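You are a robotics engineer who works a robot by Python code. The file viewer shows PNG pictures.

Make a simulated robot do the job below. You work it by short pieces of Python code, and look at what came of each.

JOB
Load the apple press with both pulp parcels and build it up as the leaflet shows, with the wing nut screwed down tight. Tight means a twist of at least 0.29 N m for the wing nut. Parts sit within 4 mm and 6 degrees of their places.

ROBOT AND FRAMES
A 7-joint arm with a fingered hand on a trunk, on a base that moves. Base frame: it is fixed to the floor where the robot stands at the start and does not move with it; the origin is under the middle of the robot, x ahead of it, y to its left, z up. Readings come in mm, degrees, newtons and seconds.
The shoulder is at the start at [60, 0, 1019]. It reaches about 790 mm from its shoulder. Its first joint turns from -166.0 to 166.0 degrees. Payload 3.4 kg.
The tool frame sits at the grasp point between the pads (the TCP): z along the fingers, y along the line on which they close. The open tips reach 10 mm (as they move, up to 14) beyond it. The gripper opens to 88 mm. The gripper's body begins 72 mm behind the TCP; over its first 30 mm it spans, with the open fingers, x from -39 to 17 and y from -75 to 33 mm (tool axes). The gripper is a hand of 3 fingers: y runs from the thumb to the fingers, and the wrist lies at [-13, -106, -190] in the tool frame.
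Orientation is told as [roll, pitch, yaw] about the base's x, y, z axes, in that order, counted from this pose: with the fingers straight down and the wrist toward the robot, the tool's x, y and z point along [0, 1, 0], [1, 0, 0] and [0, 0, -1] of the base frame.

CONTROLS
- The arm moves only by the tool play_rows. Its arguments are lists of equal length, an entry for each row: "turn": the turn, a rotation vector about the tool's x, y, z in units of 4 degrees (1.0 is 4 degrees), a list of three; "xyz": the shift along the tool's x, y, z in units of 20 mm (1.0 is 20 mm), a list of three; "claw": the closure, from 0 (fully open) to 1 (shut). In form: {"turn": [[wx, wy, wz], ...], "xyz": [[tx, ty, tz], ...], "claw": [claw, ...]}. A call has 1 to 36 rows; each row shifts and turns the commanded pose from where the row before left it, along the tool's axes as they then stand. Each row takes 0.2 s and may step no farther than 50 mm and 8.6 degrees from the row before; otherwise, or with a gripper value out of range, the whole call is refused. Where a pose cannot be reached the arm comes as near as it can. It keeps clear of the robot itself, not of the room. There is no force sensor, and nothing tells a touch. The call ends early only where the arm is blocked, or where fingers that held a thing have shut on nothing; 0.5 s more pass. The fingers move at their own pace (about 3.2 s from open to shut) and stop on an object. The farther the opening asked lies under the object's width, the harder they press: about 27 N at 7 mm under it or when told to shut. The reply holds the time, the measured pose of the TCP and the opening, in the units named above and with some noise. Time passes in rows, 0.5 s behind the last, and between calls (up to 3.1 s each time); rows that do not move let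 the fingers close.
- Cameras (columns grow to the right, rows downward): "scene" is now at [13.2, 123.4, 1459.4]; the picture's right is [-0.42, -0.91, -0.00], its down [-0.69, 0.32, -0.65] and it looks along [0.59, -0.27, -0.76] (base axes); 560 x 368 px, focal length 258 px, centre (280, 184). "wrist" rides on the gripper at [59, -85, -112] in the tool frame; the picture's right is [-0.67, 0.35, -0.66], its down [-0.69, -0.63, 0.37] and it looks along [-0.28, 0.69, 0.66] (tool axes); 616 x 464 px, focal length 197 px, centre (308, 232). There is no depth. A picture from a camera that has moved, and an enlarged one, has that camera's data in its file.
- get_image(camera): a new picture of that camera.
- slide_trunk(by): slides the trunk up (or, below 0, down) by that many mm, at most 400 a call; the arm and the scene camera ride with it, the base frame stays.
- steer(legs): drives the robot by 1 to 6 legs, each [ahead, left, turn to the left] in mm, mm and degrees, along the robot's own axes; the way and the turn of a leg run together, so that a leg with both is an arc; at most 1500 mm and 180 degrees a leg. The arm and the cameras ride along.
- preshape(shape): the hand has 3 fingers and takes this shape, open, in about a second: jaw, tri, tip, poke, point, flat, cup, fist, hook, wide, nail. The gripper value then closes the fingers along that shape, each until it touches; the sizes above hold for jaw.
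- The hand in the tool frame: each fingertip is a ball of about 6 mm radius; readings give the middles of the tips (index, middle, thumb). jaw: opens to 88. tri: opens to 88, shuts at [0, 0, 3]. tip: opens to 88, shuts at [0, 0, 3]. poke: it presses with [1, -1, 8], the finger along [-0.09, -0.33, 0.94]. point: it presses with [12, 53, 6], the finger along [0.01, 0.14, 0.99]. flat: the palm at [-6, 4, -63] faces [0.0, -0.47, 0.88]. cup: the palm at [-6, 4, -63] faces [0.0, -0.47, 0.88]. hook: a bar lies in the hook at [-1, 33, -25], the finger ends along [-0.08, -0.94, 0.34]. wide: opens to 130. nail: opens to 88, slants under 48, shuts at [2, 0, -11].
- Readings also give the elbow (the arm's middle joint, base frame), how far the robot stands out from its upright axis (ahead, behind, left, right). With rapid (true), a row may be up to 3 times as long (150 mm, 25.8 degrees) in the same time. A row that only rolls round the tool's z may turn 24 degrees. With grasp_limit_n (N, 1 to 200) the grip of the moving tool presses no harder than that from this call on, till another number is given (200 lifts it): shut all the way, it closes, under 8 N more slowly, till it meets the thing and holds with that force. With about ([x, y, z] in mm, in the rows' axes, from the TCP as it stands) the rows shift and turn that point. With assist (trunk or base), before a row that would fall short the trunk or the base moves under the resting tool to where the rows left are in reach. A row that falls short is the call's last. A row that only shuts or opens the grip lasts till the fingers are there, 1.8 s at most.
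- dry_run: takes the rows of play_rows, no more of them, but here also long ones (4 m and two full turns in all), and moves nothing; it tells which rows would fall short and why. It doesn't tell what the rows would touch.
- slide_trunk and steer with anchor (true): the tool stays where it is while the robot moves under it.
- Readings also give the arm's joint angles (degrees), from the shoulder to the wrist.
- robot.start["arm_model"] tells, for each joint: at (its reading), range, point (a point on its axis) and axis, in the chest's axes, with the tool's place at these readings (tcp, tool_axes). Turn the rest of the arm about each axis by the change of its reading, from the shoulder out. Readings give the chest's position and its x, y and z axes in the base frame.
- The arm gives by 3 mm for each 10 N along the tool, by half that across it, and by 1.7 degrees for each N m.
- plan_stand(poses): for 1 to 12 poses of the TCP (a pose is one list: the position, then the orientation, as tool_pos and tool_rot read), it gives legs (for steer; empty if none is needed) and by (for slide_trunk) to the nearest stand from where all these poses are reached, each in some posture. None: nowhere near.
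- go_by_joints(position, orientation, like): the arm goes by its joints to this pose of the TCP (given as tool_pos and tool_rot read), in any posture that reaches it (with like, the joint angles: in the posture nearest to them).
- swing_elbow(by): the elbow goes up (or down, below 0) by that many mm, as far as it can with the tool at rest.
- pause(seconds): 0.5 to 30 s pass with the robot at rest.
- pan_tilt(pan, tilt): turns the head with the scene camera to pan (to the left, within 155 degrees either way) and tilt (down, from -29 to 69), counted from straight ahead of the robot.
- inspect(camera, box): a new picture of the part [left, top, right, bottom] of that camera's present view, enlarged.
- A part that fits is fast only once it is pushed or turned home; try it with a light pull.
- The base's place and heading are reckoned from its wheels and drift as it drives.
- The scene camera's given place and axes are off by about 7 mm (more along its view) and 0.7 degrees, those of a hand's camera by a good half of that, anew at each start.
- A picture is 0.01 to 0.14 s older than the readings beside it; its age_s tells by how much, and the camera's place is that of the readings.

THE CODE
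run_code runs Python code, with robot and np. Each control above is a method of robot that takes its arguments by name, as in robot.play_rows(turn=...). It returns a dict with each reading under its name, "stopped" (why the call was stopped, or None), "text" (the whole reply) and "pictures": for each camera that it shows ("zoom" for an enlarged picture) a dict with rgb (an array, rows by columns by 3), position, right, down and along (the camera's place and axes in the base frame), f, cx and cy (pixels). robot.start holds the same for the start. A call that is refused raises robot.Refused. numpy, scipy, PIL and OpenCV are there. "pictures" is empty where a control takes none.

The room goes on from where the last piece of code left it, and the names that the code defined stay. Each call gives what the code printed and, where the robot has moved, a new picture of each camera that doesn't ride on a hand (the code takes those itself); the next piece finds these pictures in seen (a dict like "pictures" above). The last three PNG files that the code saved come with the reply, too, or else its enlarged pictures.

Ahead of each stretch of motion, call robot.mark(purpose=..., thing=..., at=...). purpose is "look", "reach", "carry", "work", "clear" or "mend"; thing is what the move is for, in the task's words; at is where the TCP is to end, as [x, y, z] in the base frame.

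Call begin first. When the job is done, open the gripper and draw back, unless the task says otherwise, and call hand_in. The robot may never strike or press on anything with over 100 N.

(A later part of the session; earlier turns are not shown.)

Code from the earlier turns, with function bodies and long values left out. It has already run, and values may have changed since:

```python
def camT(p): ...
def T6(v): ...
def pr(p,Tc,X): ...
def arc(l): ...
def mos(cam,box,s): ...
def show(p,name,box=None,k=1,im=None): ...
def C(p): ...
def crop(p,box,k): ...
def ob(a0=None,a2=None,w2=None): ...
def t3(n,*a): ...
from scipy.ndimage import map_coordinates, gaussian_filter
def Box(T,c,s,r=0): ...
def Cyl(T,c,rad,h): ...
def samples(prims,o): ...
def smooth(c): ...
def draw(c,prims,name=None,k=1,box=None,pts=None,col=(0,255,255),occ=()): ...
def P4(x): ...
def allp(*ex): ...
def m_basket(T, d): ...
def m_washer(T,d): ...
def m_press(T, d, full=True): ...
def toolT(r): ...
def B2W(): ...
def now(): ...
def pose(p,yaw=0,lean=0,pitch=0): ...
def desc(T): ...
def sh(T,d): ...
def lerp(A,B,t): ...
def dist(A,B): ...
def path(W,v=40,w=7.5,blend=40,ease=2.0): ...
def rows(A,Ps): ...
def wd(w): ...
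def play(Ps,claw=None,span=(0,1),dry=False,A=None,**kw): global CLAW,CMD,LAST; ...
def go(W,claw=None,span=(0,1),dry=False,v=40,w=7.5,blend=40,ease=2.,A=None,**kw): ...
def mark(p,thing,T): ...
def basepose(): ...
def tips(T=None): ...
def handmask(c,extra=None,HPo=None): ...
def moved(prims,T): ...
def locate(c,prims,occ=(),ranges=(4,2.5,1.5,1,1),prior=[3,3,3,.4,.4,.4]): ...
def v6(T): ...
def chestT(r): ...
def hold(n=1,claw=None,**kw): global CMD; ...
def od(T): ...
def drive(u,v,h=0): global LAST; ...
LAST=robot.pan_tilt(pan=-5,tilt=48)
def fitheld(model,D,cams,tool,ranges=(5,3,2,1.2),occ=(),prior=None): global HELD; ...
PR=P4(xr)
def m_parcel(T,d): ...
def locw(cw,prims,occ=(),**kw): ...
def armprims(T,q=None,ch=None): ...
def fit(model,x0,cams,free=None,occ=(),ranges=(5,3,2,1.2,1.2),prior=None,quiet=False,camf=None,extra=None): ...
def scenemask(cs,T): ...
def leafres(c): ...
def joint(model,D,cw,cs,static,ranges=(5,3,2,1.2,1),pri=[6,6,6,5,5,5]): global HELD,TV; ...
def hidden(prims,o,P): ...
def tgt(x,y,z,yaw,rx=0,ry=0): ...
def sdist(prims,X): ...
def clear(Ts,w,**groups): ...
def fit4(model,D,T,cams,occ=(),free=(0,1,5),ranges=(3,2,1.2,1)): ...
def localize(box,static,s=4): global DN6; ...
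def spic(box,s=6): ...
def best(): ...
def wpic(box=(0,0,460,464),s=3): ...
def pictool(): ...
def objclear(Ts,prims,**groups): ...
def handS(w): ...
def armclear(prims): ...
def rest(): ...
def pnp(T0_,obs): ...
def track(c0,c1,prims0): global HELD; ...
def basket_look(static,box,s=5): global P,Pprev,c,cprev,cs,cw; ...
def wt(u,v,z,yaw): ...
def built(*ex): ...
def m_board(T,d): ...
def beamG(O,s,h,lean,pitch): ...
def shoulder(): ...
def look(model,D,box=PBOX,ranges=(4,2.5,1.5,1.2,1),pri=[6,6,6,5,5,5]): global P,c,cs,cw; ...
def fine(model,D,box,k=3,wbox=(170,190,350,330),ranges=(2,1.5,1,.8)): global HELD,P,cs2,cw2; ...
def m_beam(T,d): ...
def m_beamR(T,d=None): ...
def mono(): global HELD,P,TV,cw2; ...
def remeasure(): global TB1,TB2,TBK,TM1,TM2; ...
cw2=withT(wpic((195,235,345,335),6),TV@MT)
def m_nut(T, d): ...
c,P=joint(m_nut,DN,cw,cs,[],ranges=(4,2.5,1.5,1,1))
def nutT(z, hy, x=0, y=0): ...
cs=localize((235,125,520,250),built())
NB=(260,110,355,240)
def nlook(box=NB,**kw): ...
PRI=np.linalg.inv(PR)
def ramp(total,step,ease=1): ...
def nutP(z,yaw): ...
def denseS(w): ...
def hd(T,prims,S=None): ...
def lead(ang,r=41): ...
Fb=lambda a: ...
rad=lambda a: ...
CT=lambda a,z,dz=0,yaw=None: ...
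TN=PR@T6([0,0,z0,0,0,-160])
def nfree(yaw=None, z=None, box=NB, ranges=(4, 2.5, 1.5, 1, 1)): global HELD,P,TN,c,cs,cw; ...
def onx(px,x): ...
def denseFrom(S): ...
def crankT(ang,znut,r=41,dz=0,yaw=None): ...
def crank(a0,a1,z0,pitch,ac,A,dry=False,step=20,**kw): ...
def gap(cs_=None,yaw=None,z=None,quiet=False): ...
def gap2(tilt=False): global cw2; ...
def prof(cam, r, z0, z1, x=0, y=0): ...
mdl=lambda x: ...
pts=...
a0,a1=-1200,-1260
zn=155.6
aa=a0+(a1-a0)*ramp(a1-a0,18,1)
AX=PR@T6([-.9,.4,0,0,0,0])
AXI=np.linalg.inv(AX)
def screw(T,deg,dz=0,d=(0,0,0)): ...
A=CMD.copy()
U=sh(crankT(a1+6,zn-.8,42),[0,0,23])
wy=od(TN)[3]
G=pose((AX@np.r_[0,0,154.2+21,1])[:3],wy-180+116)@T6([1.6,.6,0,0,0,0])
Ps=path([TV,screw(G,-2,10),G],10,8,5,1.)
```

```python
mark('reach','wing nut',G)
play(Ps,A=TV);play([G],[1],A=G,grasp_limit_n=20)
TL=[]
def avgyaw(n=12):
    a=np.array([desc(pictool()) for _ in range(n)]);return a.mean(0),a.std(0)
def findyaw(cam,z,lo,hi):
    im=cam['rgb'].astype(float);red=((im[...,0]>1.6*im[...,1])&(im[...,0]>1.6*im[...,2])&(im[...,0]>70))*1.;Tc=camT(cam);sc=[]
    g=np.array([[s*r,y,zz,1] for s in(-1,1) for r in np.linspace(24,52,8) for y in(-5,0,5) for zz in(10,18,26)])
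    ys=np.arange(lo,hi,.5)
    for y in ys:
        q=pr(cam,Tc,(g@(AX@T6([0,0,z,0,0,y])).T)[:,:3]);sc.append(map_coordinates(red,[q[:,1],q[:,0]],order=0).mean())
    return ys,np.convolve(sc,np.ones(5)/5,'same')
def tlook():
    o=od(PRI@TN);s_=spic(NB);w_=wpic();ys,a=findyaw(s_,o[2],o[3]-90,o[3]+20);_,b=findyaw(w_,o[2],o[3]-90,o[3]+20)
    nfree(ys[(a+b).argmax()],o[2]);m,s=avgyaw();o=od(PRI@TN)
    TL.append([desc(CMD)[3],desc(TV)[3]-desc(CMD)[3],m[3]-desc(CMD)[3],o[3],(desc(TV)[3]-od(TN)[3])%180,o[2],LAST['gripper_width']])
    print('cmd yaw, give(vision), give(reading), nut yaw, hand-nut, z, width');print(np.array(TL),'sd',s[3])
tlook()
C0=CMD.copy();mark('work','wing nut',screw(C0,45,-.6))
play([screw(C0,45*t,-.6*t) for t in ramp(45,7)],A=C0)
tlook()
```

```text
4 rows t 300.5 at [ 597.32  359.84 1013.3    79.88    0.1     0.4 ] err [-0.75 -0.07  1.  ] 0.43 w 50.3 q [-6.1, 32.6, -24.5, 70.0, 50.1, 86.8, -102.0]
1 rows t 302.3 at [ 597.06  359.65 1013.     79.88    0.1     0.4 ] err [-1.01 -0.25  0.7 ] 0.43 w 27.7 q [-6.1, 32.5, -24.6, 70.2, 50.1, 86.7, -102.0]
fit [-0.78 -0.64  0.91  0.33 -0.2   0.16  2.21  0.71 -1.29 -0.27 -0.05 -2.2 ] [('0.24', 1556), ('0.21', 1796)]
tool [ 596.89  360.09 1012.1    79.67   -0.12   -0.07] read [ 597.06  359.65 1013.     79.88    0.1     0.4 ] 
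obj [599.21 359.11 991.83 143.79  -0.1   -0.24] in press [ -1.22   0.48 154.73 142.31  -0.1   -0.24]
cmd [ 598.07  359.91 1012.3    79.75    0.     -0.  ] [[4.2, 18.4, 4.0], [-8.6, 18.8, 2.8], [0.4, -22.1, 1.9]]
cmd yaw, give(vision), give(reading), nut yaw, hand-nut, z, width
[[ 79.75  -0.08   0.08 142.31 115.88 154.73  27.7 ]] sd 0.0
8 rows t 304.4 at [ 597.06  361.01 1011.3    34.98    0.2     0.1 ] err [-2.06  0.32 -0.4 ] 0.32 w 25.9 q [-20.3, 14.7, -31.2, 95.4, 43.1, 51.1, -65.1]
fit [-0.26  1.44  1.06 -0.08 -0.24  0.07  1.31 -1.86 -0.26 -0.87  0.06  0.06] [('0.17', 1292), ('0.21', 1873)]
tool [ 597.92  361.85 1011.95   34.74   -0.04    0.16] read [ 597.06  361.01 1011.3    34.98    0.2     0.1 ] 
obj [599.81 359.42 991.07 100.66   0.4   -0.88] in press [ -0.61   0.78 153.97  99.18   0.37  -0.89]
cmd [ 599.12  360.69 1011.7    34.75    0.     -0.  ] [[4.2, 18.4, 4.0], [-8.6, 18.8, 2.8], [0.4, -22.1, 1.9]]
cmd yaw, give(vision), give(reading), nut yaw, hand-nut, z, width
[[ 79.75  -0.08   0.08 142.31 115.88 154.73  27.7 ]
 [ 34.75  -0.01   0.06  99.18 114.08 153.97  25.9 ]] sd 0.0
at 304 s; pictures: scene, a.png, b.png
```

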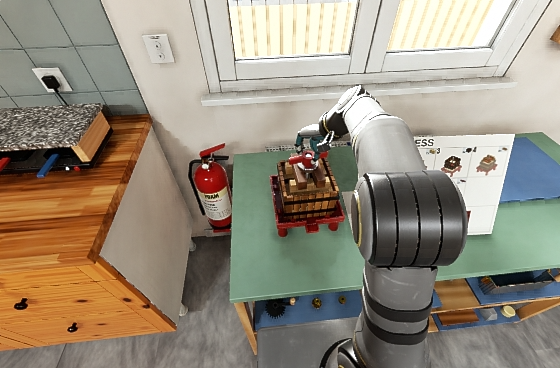

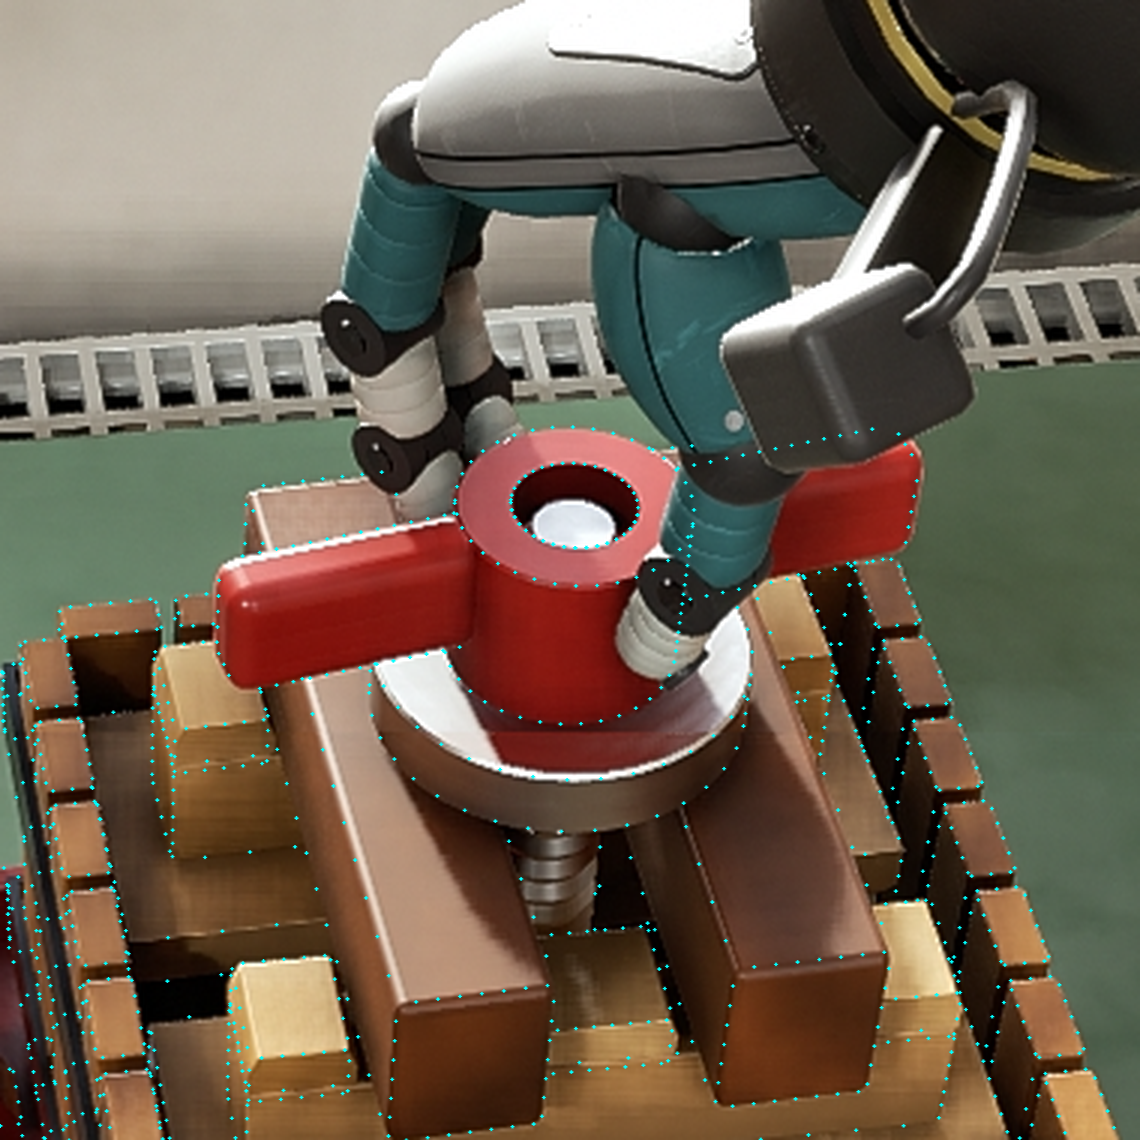

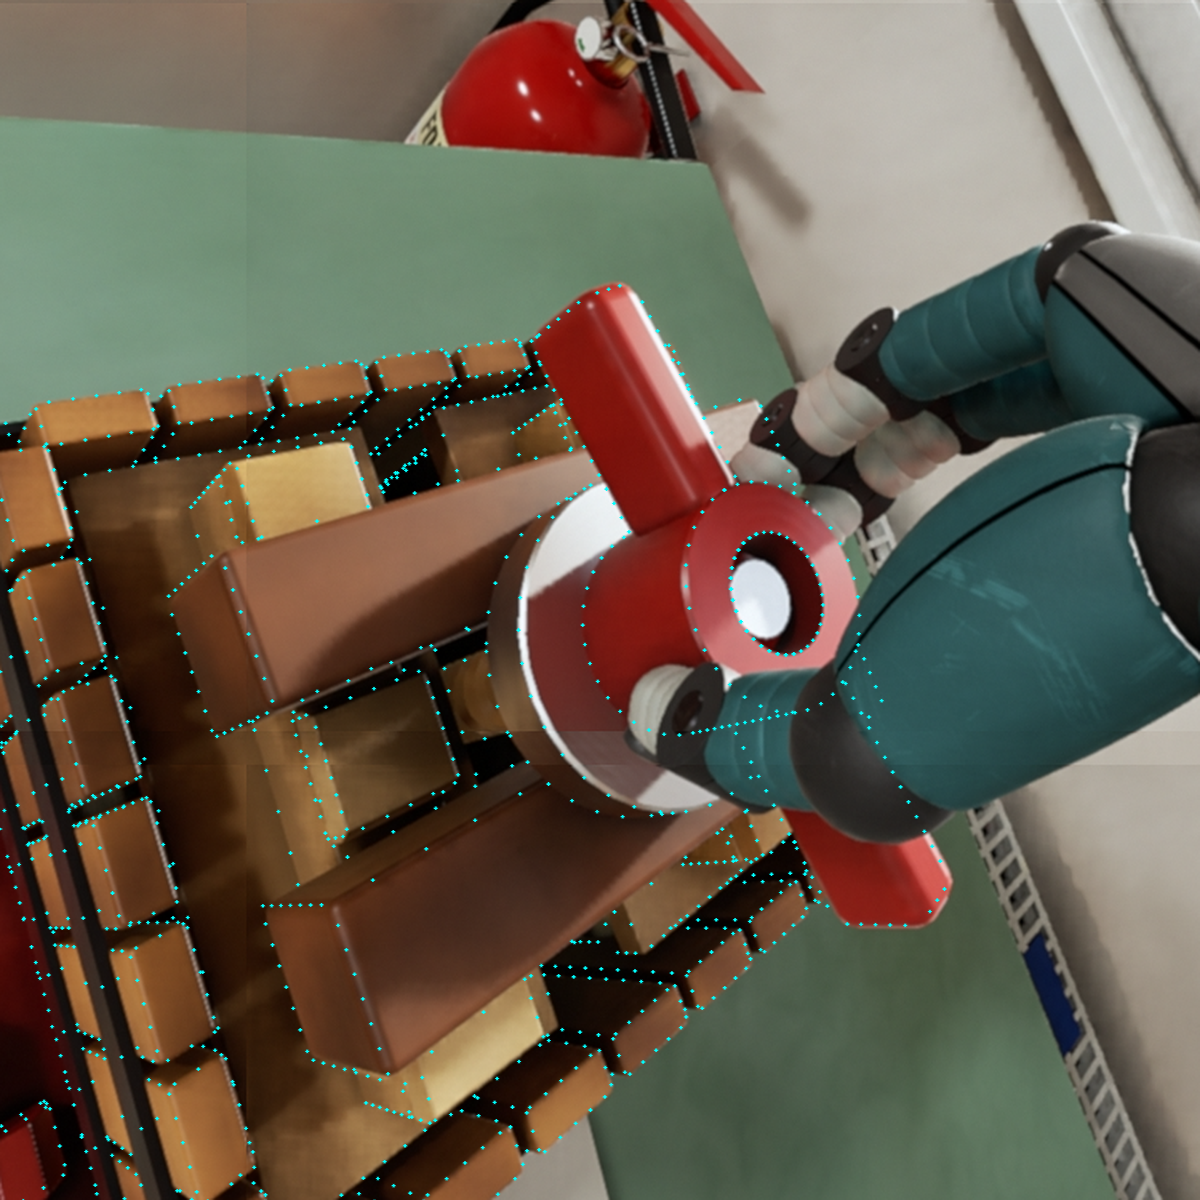

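```python
def tturn(deg,step=6,**kw):
    C0=CMD.copy();dz=-5*deg/360;mark('work','wing nut',screw(C0,deg,dz))
    play([screw(C0,deg*t,dz*t) for t in ramp(deg,step)],A=C0,**kw);tlook()
tturn(30)
```

```text
6 rows t 306.0 at [ 599.42  360.49 1012.4     4.88    0.1     0.1 ] err [-0.58 -0.19  1.11] 0.19 w 25.3 q [-35.8, 9.0, -38.4, 102.5, 16.5, 34.3, -16.4]
leaflet pts 19 0.14
fit [-0.12  1.44 -0.31  0.    0.12 -0.09  0.79 -2.53  0.2  -1.48 -0.75 -2.13] [('0.24', 1474), ('0.21', 1570)]
tool [ 599.77  361.49 1011.28    5.06    0.18    0.09] read [ 599.42  360.49 1012.4     4.88    0.1     0.1 ] 
obj [599.94 359.14 991.27  69.88  -0.48  -1.54] in press [ -0.49   0.5  154.17  68.4   -0.52  -1.52]
cmd [ 600.    360.68 1011.29    4.75    0.     -0.  ] [[4.2, 18.4, 4.0], [-8.6, 18.8, 2.8], [0.6, -21.7, 2.1]]
cmd yaw, give(vision), give(reading), nut yaw, hand-nut, z, width
[[ 79.75  -0.08   0.08 142.31 115.88 154.73  27.7 ]
 [ 34.75  -0.01   0.06  99.18 114.08 153.97  25.9 ]
 [  4.75   0.3    0.21  68.4  115.17 154.17  25.3 ]] sd 8.881784197001252e-16
at 306 s; pictures: scene, a.png, b.png
```

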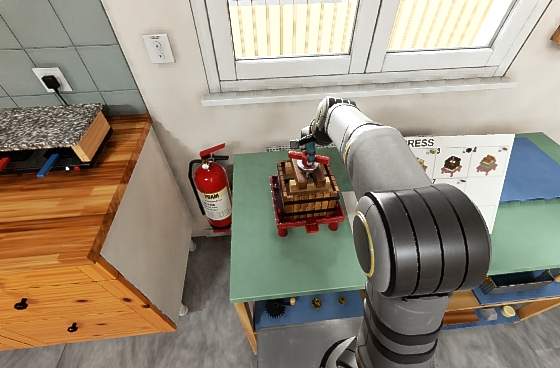

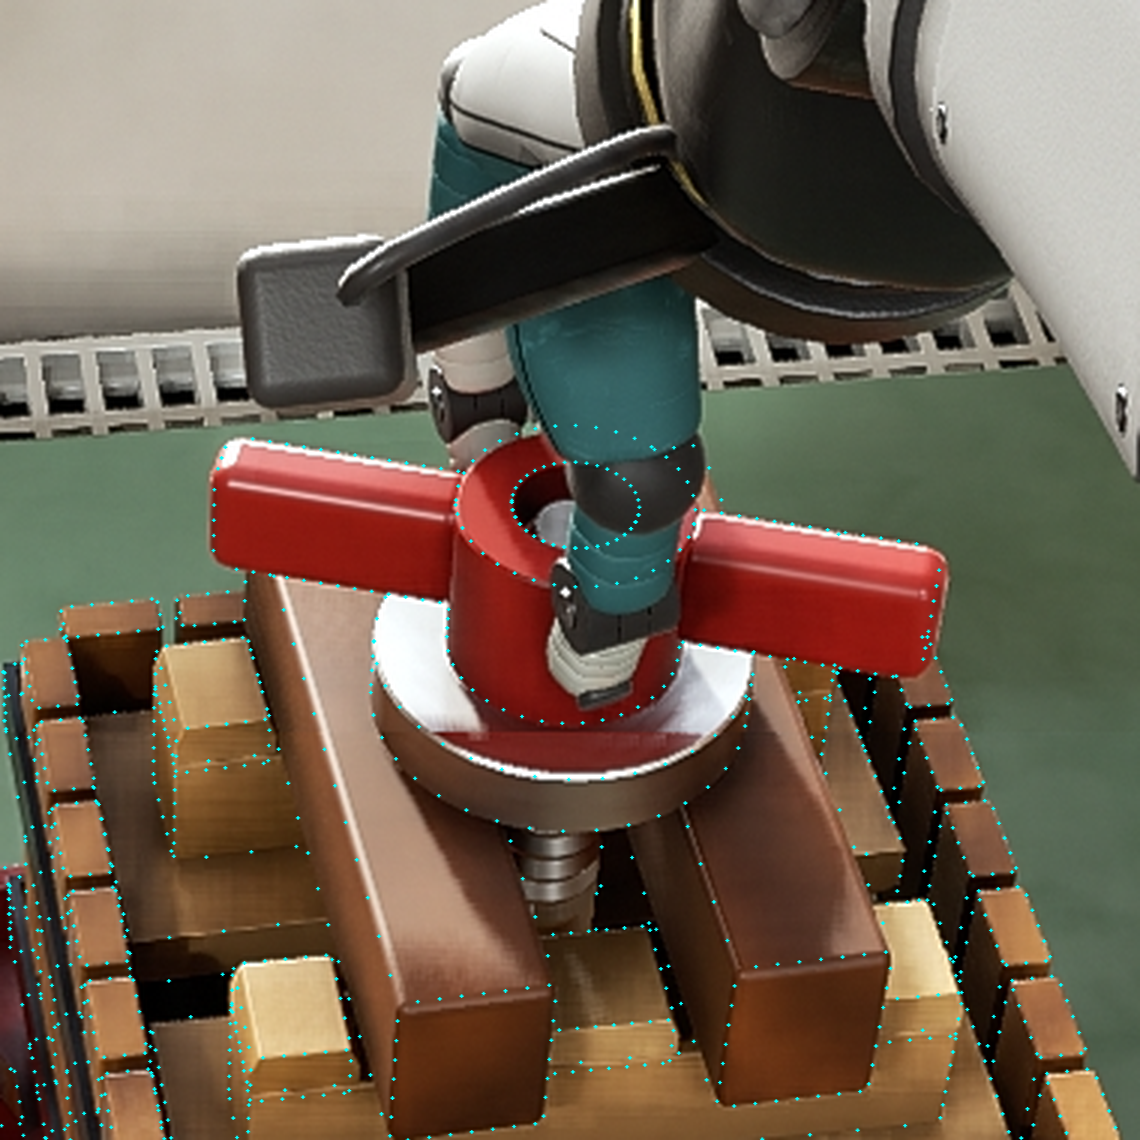

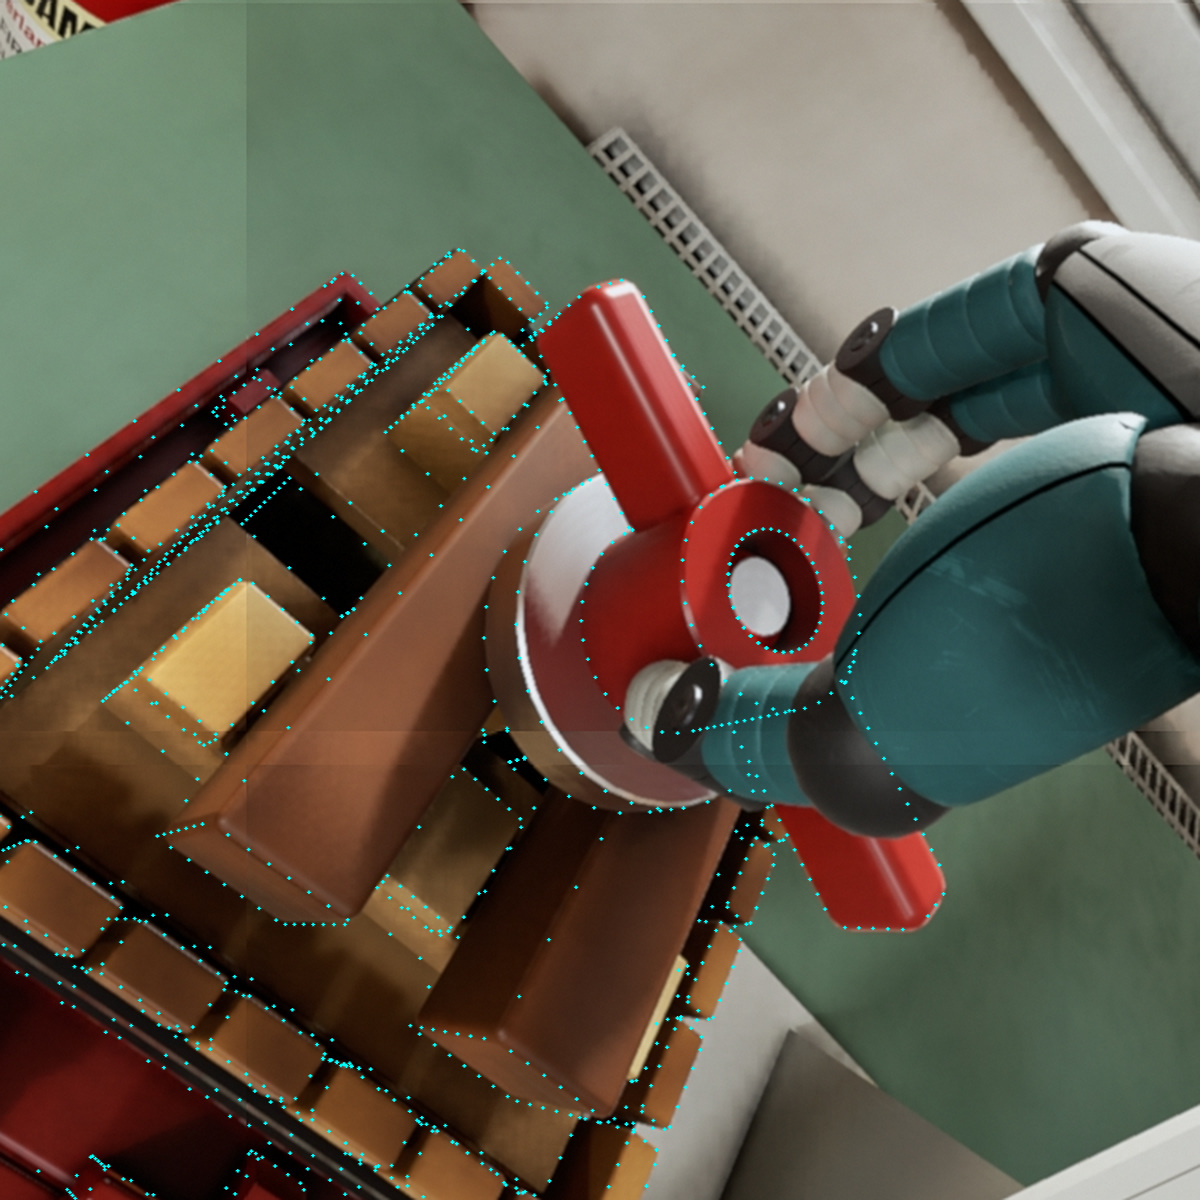

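```python
CS=[cs];tturn(35);CS.append(cs)
```

```text
7 rows t 307.9 at [ 599.86  360.41 1011.7   -30.22    0.2     0.1 ] err [-1.   0.3  0.9] 0.23 w 25.5 q [-59.0, 16.0, -56.4, 99.4, -12.0, 41.5, 44.1]
leaflet pts 32 0.21
fit [-0.09  1.59  0.56 -0.05  0.   -0.12 -0.1  -1.8   1.64 -0.    0.23  0.28] [('0.20', 1161), ('0.22', 675)]
tool [ 601.54  361.95 1010.53  -30.2     0.22    0.19] read [ 599.86  360.41 1011.7   -30.22    0.2     0.1 ] 
obj [600.22 358.66 989.06  35.72   0.17  -0.16] in press [ -0.23   0.01 151.96  34.24   0.17  -0.16]
cmd [ 600.86  360.11 1010.8   -30.25    0.     -0.  ] [[4.2, 18.4, 4.0], [-10.0, 18.8, 3.0], [-0.3, -22.3, 2.6]]
cmd yaw, give(vision), give(reading), nut yaw, hand-nut, z, width
[[ 79.75  -0.08   0.08 142.31 115.88 154.73  27.7 ]
 [ 34.75  -0.01   0.06  99.18 114.08 153.97  25.9 ]
 [  4.75   0.3    0.21  68.4  115.17 154.17  25.3 ]
 [-30.25   0.05  -0.07  34.24 114.08 151.96  25.5 ]] sd 0.0
at 308 s; pictures: scene, a.png, b.png
```

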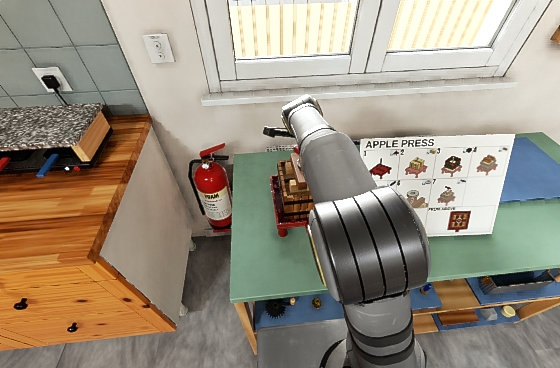

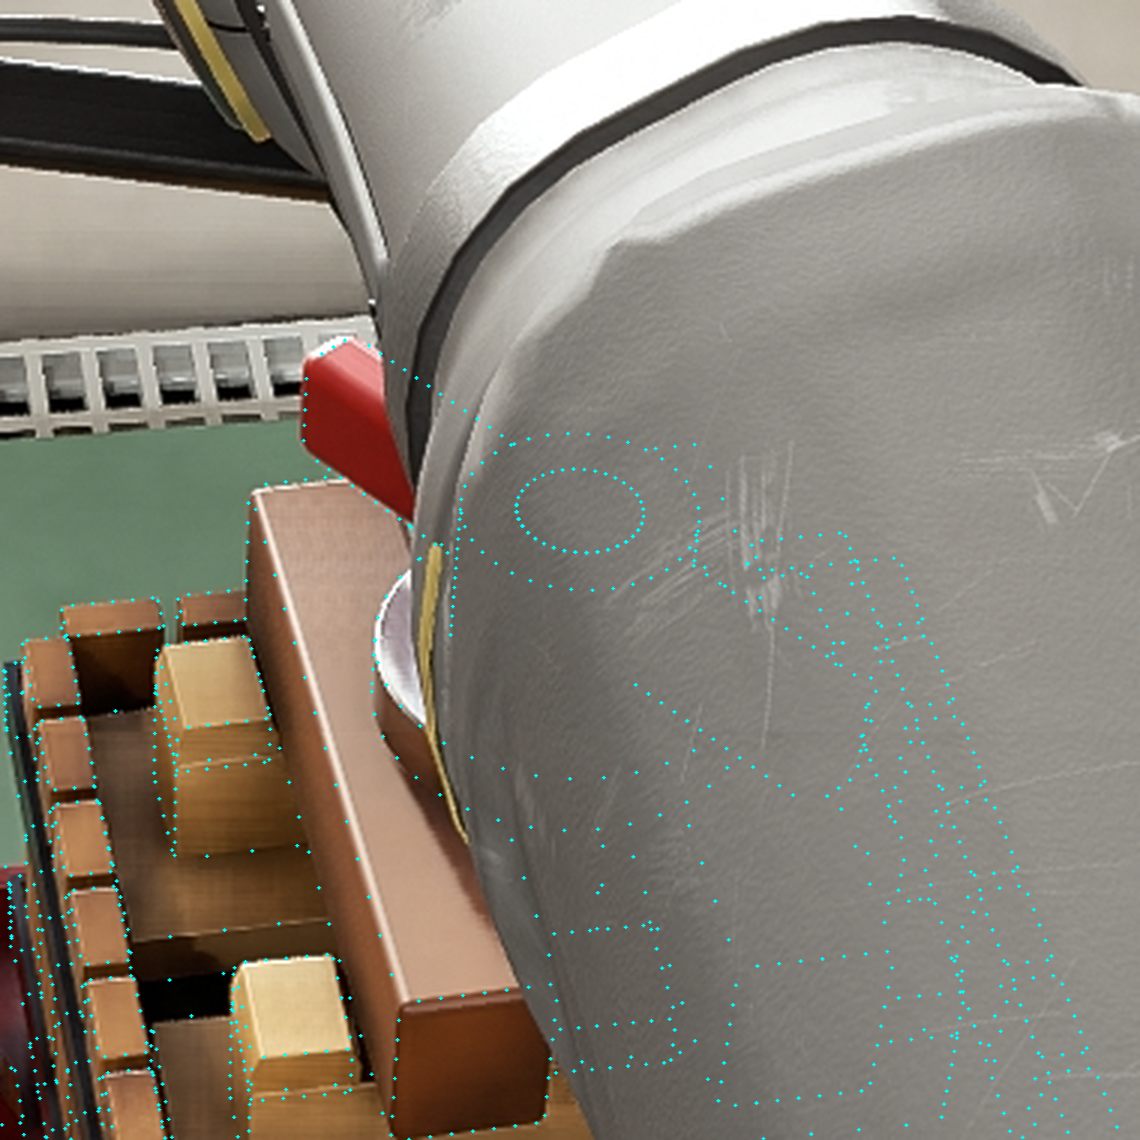

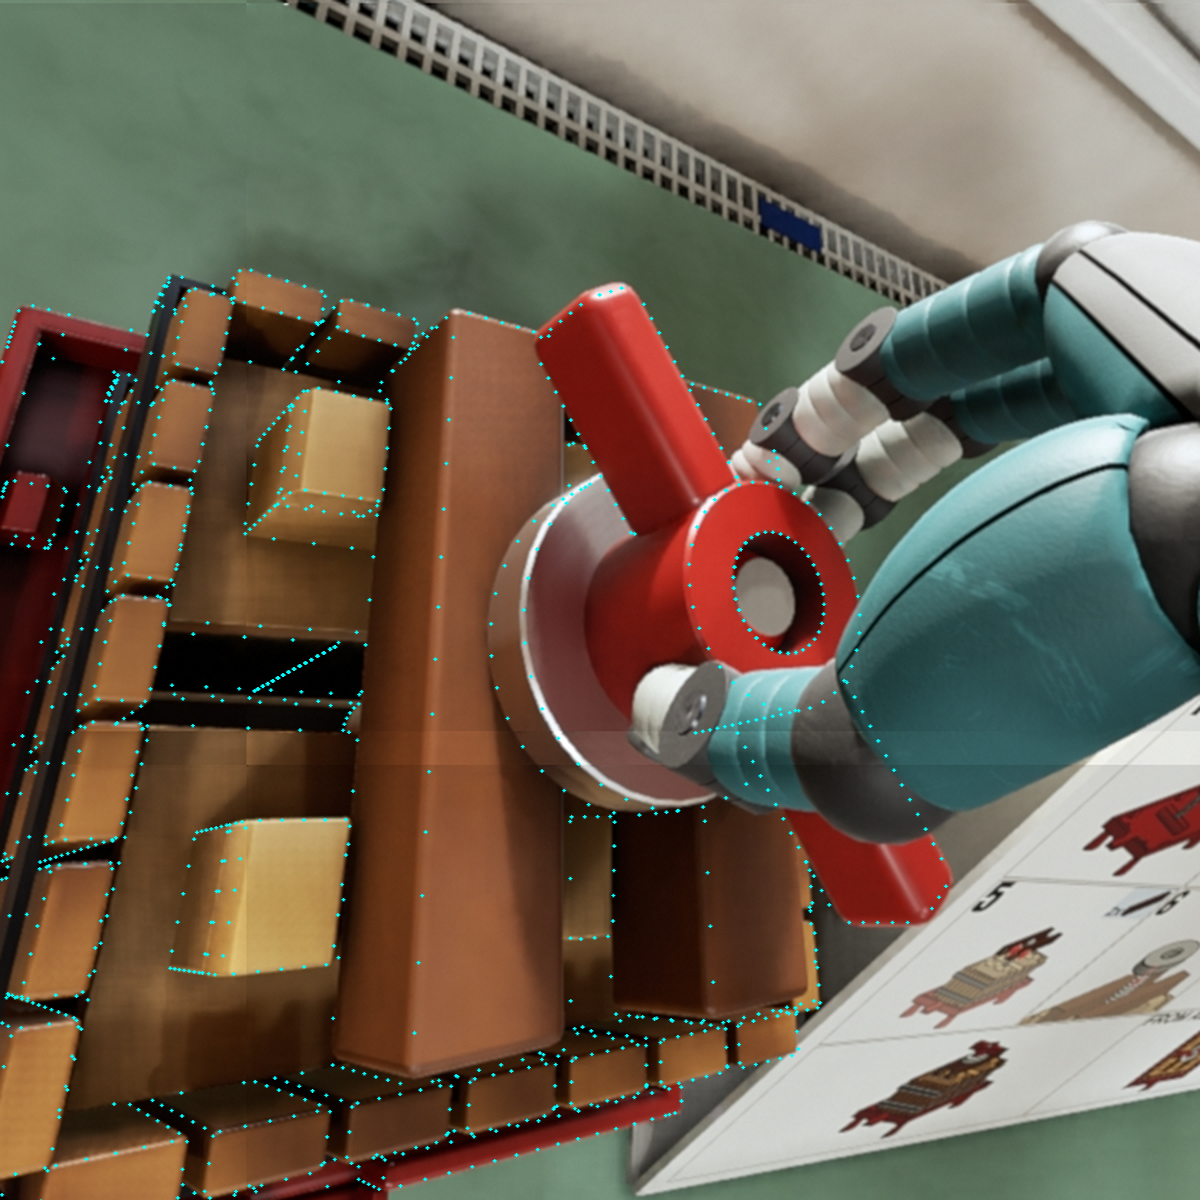

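```python
tturn(45,7);CS.append(cs)
```

```text
8 rows t 310.0 at [ 602.23  360.2  1011.1   -74.52    0.     -0.2 ] err [0.99 1.34 0.92] 0.76 w 24.5 q [-55.1, 37.9, -60.1, 78.1, -3.8, 71.9, 78.8]
fit [ 1.34  0.88 -0.59 -0.21  0.11  0.02 -1.9  -1.58  0.16  0.11  1.5  -0.12] [('0.21', 1221), ('0.19', 386)]
tool [ 604.05  361.28 1010.07  -74.65    0.26    0.03] read [ 602.23  360.2  1011.1   -74.52    0.     -0.2 ] 
obj [600.29 359.29 989.41  12.81   0.33  -1.59] in press [ -0.14   0.64 152.31  11.33   0.29  -1.6 ]
cmd [ 601.24  358.86 1010.18  -75.25    0.     -0.  ] [[7.0, 16.5, 3.0], [-7.4, 21.4, 3.6], [-4.1, -20.2, 1.8]]
cmd yaw, give(vision), give(reading), nut yaw, hand-nut, z, width
[[ 79.75  -0.08   0.08 142.31 115.88 154.73  27.7 ]
 [ 34.75  -0.01   0.06  99.18 114.08 153.97  25.9 ]
 [  4.75   0.3    0.21  68.4  115.17 154.17  25.3 ]
 [-30.25   0.05  -0.07  34.24 114.08 151.96  25.5 ]
 [-75.25   0.6    0.62  11.33  92.54 152.31  24.5 ]] sd 0.0
at 310 s; pictures: scene, a.png, b.png
```

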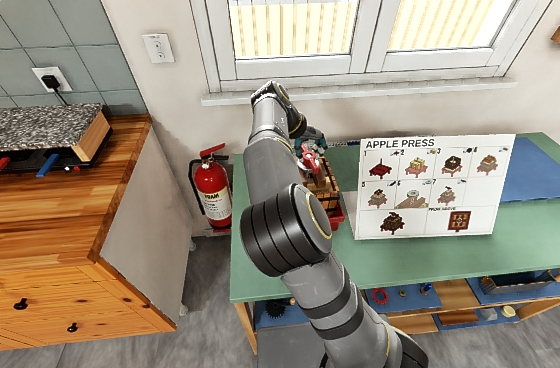

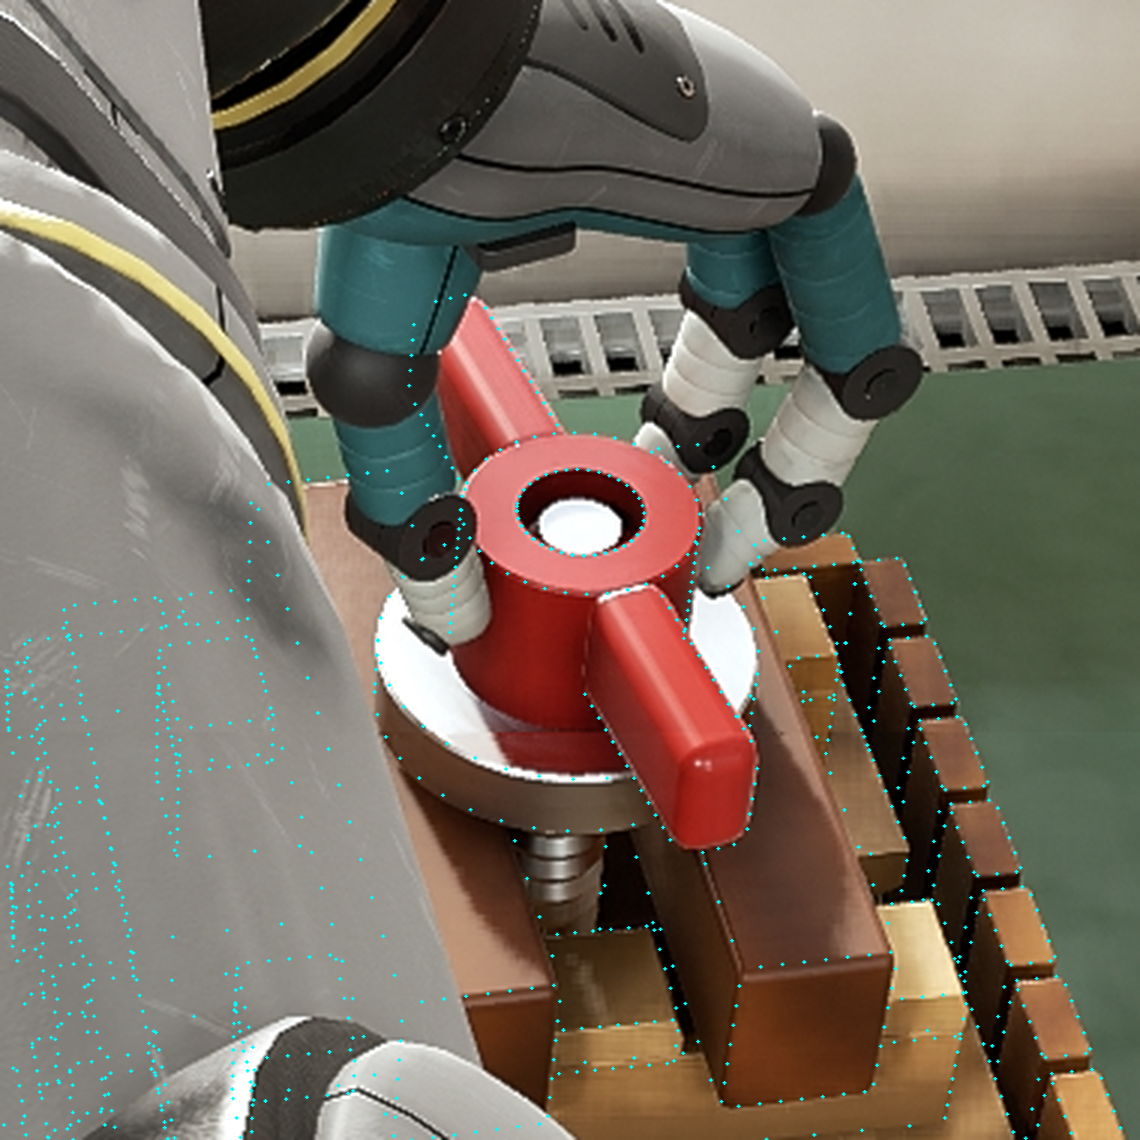

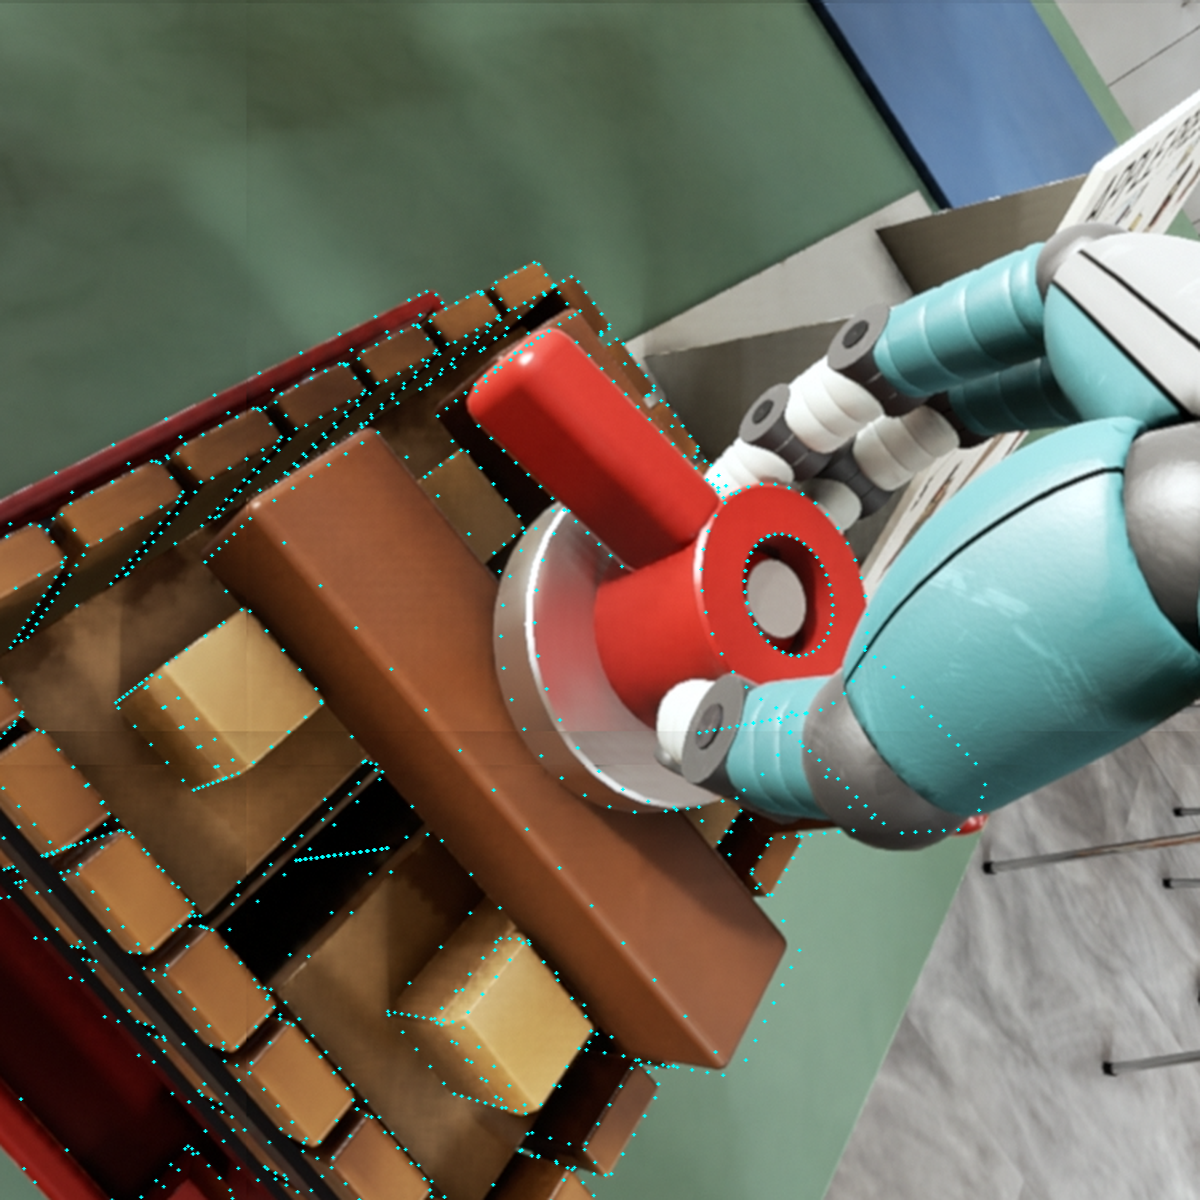

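```python
CW=[c]
C0=CMD.copy();mark('work','wing nut',screw(C0,12))
play([screw(C0,12*t,0,(1.0*t,.3*t,0)) for t in (.1,.3,.55,.8,1)],[1]*5,A=C0,grasp_limit_n=200)
tlook();CS.append(cs);CW.append(c)
```

```text
5 rows t 311.6 at [ 607.36  357.5  1010.7   -86.62    0.6     0.1 ] err [ 5.19 -1.31  0.52] 0.88 w 20.8 q [-50.2, 43.9, -59.8, 69.2, 0.0, 81.6, 86.7]
fit [ 0.66  0.81 -0.22 -0.09  0.11 -0.01 -1.28 -1.77  0.14 -0.47  0.77 -5.14] [('0.24', 1433), ('0.20', 536)]
tool [ 609.71  359.28 1010.19  -86.69    0.66    0.1 ] read [ 607.36  357.5  1010.7   -86.62    0.6     0.1 ] 
obj [600.26 358.63 989.37  10.95  -0.52  -0.93] in press [ -0.19  -0.02 152.27   9.47  -0.54  -0.92]
cmd [ 602.16  358.81 1010.18  -87.25    0.     -0.  ] [[6.2, 11.6, 2.1], [-8.9, 18.4, 3.0], [9.1, -13.1, 1.5]]
cmd yaw, give(vision), give(reading), nut yaw, hand-nut, z, width
[[ 79.75  -0.08   0.08 142.31 115.88 154.73  27.7 ]
 [ 34.75  -0.01   0.06  99.18 114.08 153.97  25.9 ]
 [  4.75   0.3    0.21  68.4  115.17 154.17  25.3 ]
 [-30.25   0.05  -0.07  34.24 114.08 151.96  25.5 ]
 [-75.25   0.6    0.62  11.33  92.54 152.31  24.5 ]
 [-87.25   0.56   0.55   9.47  82.36 152.27  20.8 ]] sd 0.0
at 312 s; pictures: scene, a.png, b.png
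```

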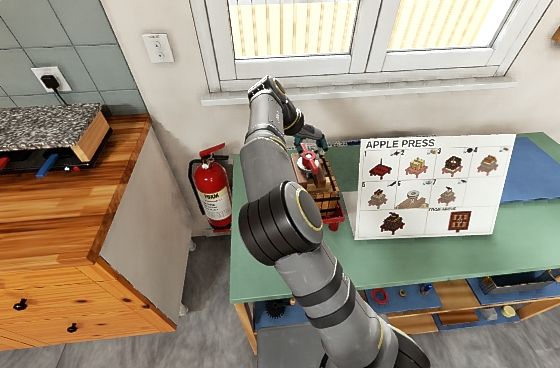

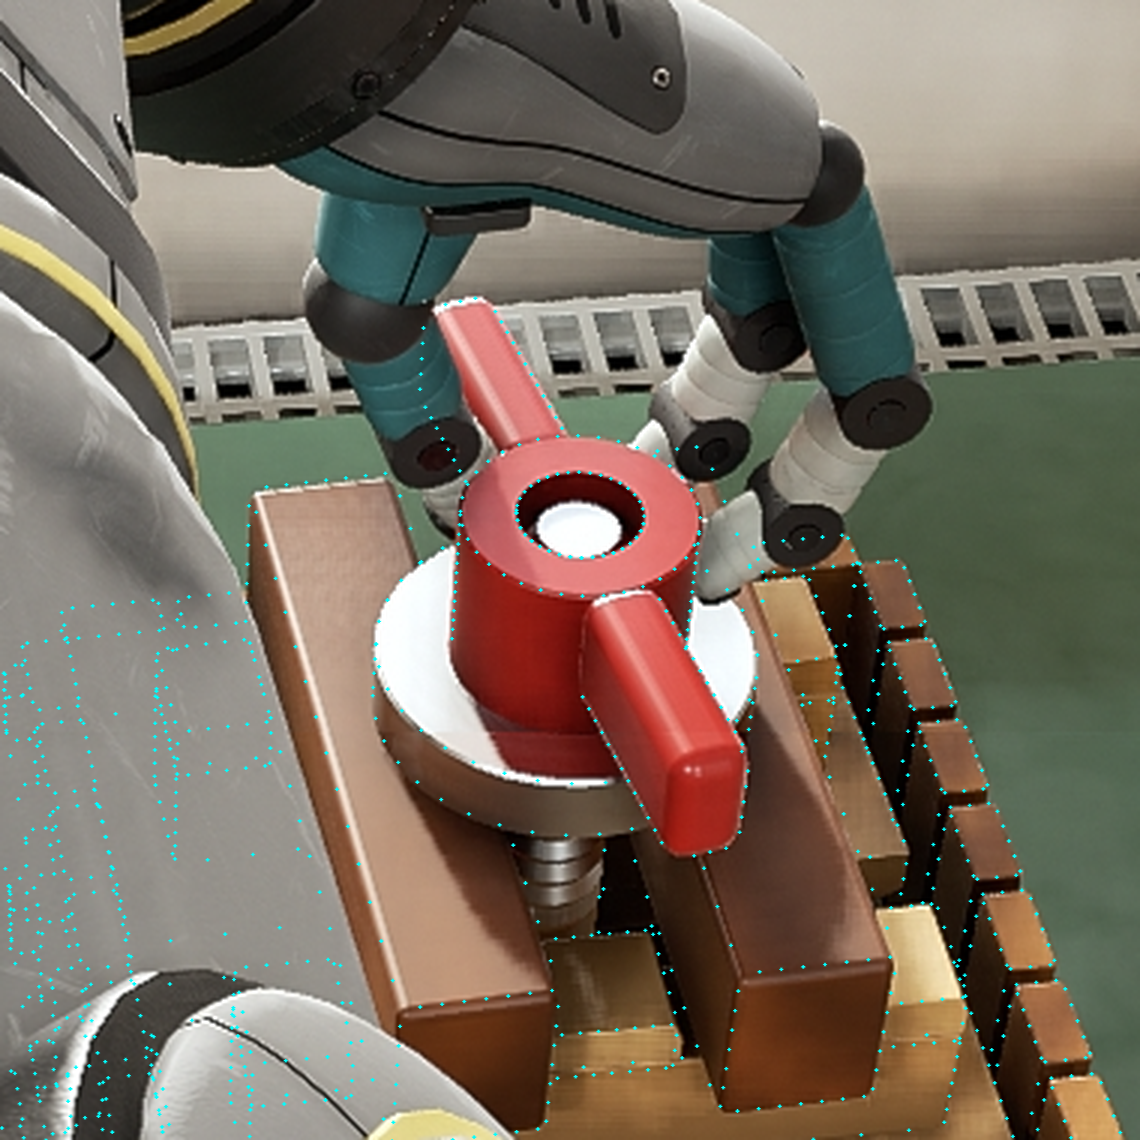

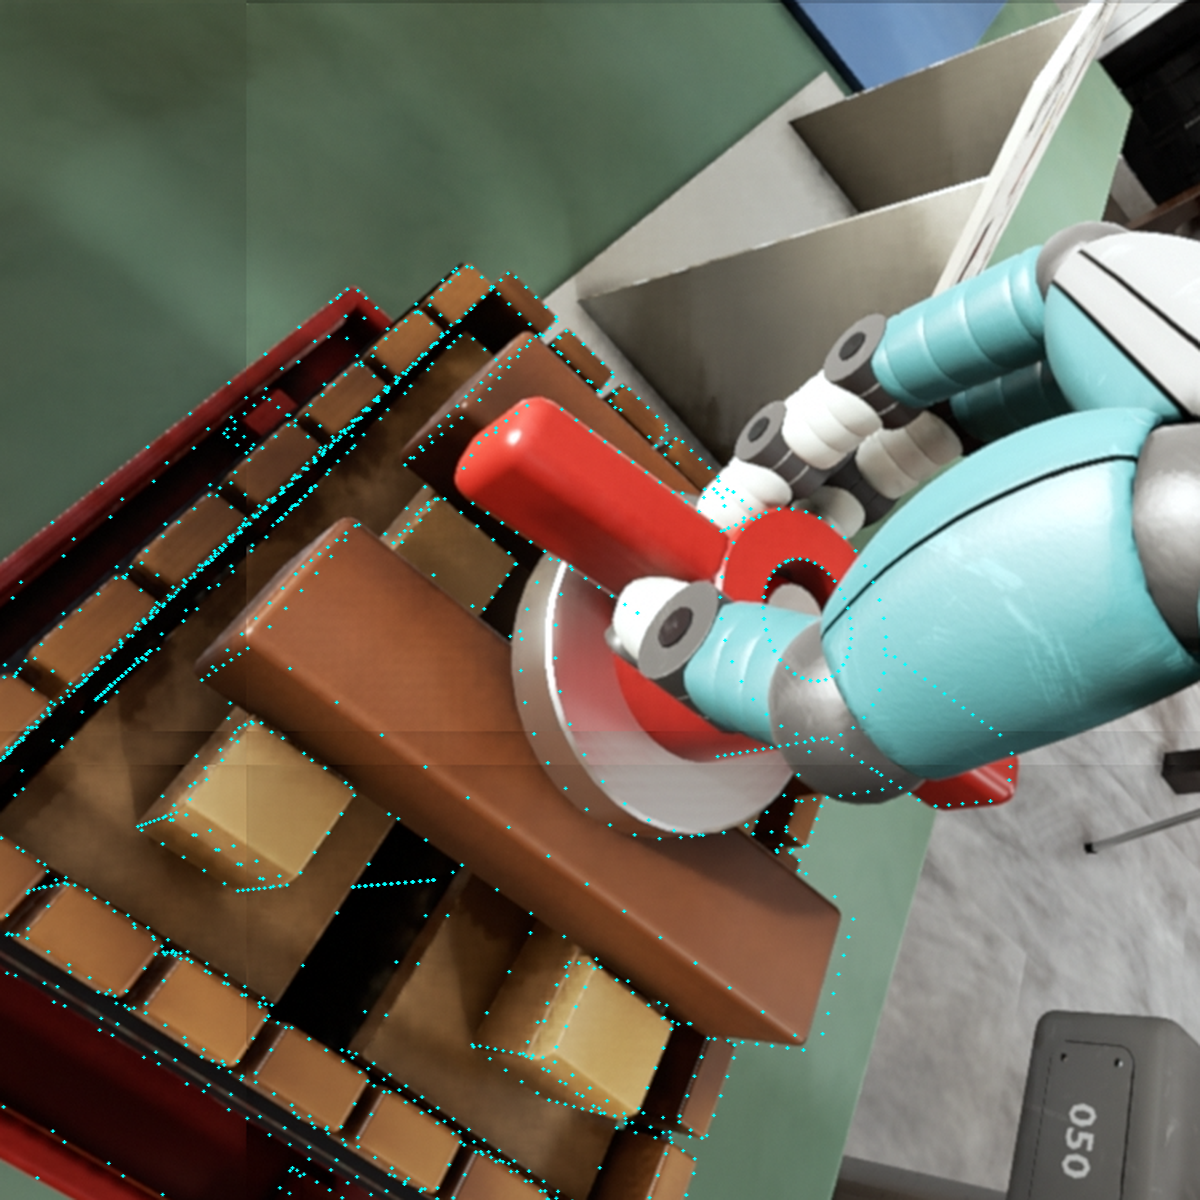

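```python
C0=CMD.copy();TVL=TV.copy()
mark('clear','wing nut',sh(C0,[0,0,24]))
play([C0],[wd(52)],A=C0)
tlook();CS.append(cs);CW.append(c)
print('spring-back',v6(np.linalg.inv(TV)@TVL))
```

```text
1 rows t 312.9 at [ 600.5   359.36 1011.    -87.12    0.1    -0.1 ] err [-1.66  0.55  0.82] 0.19 w 52.0 q [-50.7, 43.7, -59.9, 69.8, -0.1, 82.1, 87.0]
fit [ 1.56  0.45  0.3  -0.05  0.21 -0.01 -2.26 -0.97 -0.76 -0.21  1.07 -0.76] [('0.23', 1459), ('0.19', 481)]
tool [ 602.86  360.69 1009.44  -87.22    0.45   -0.03] read [ 600.5   359.36 1011.    -87.12    0.1    -0.1 ] 
obj [600.21 359.06 989.81  11.72  -0.19  -1.29] in press [ -0.23   0.41 152.71  10.24  -0.22  -1.28]
cmd [ 602.16  358.81 1010.18  -87.25    0.     -0.  ] [[5.0, 32.8, 3.0], [-8.7, 31.8, 3.3], [0.5, -34.0, 1.7]]
cmd yaw, give(vision), give(reading), nut yaw, hand-nut, z, width
[[ 79.75  -0.08   0.08 142.31 115.88 154.73  27.7 ]
 [ 34.75  -0.01   0.06  99.18 114.08 153.97  25.9 ]
 [  4.75   0.3    0.21  68.4  115.17 154.17  25.3 ]
 [-30.25   0.05  -0.07  34.24 114.08 151.96  25.5 ]
 [-75.25   0.6    0.62  11.33  92.54 152.31  24.5 ]
 [-87.25   0.56   0.55   9.47  82.36 152.27  20.8 ]
 [-87.25   0.02   0.01  10.24  81.05 152.71  52.  ]] sd 1.4210854715202004e-14
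spring-back [ 6.77  1.74 -0.71 -0.13  0.21 -0.54]
at 313 s; pictures: scene, a.png, b.png
```

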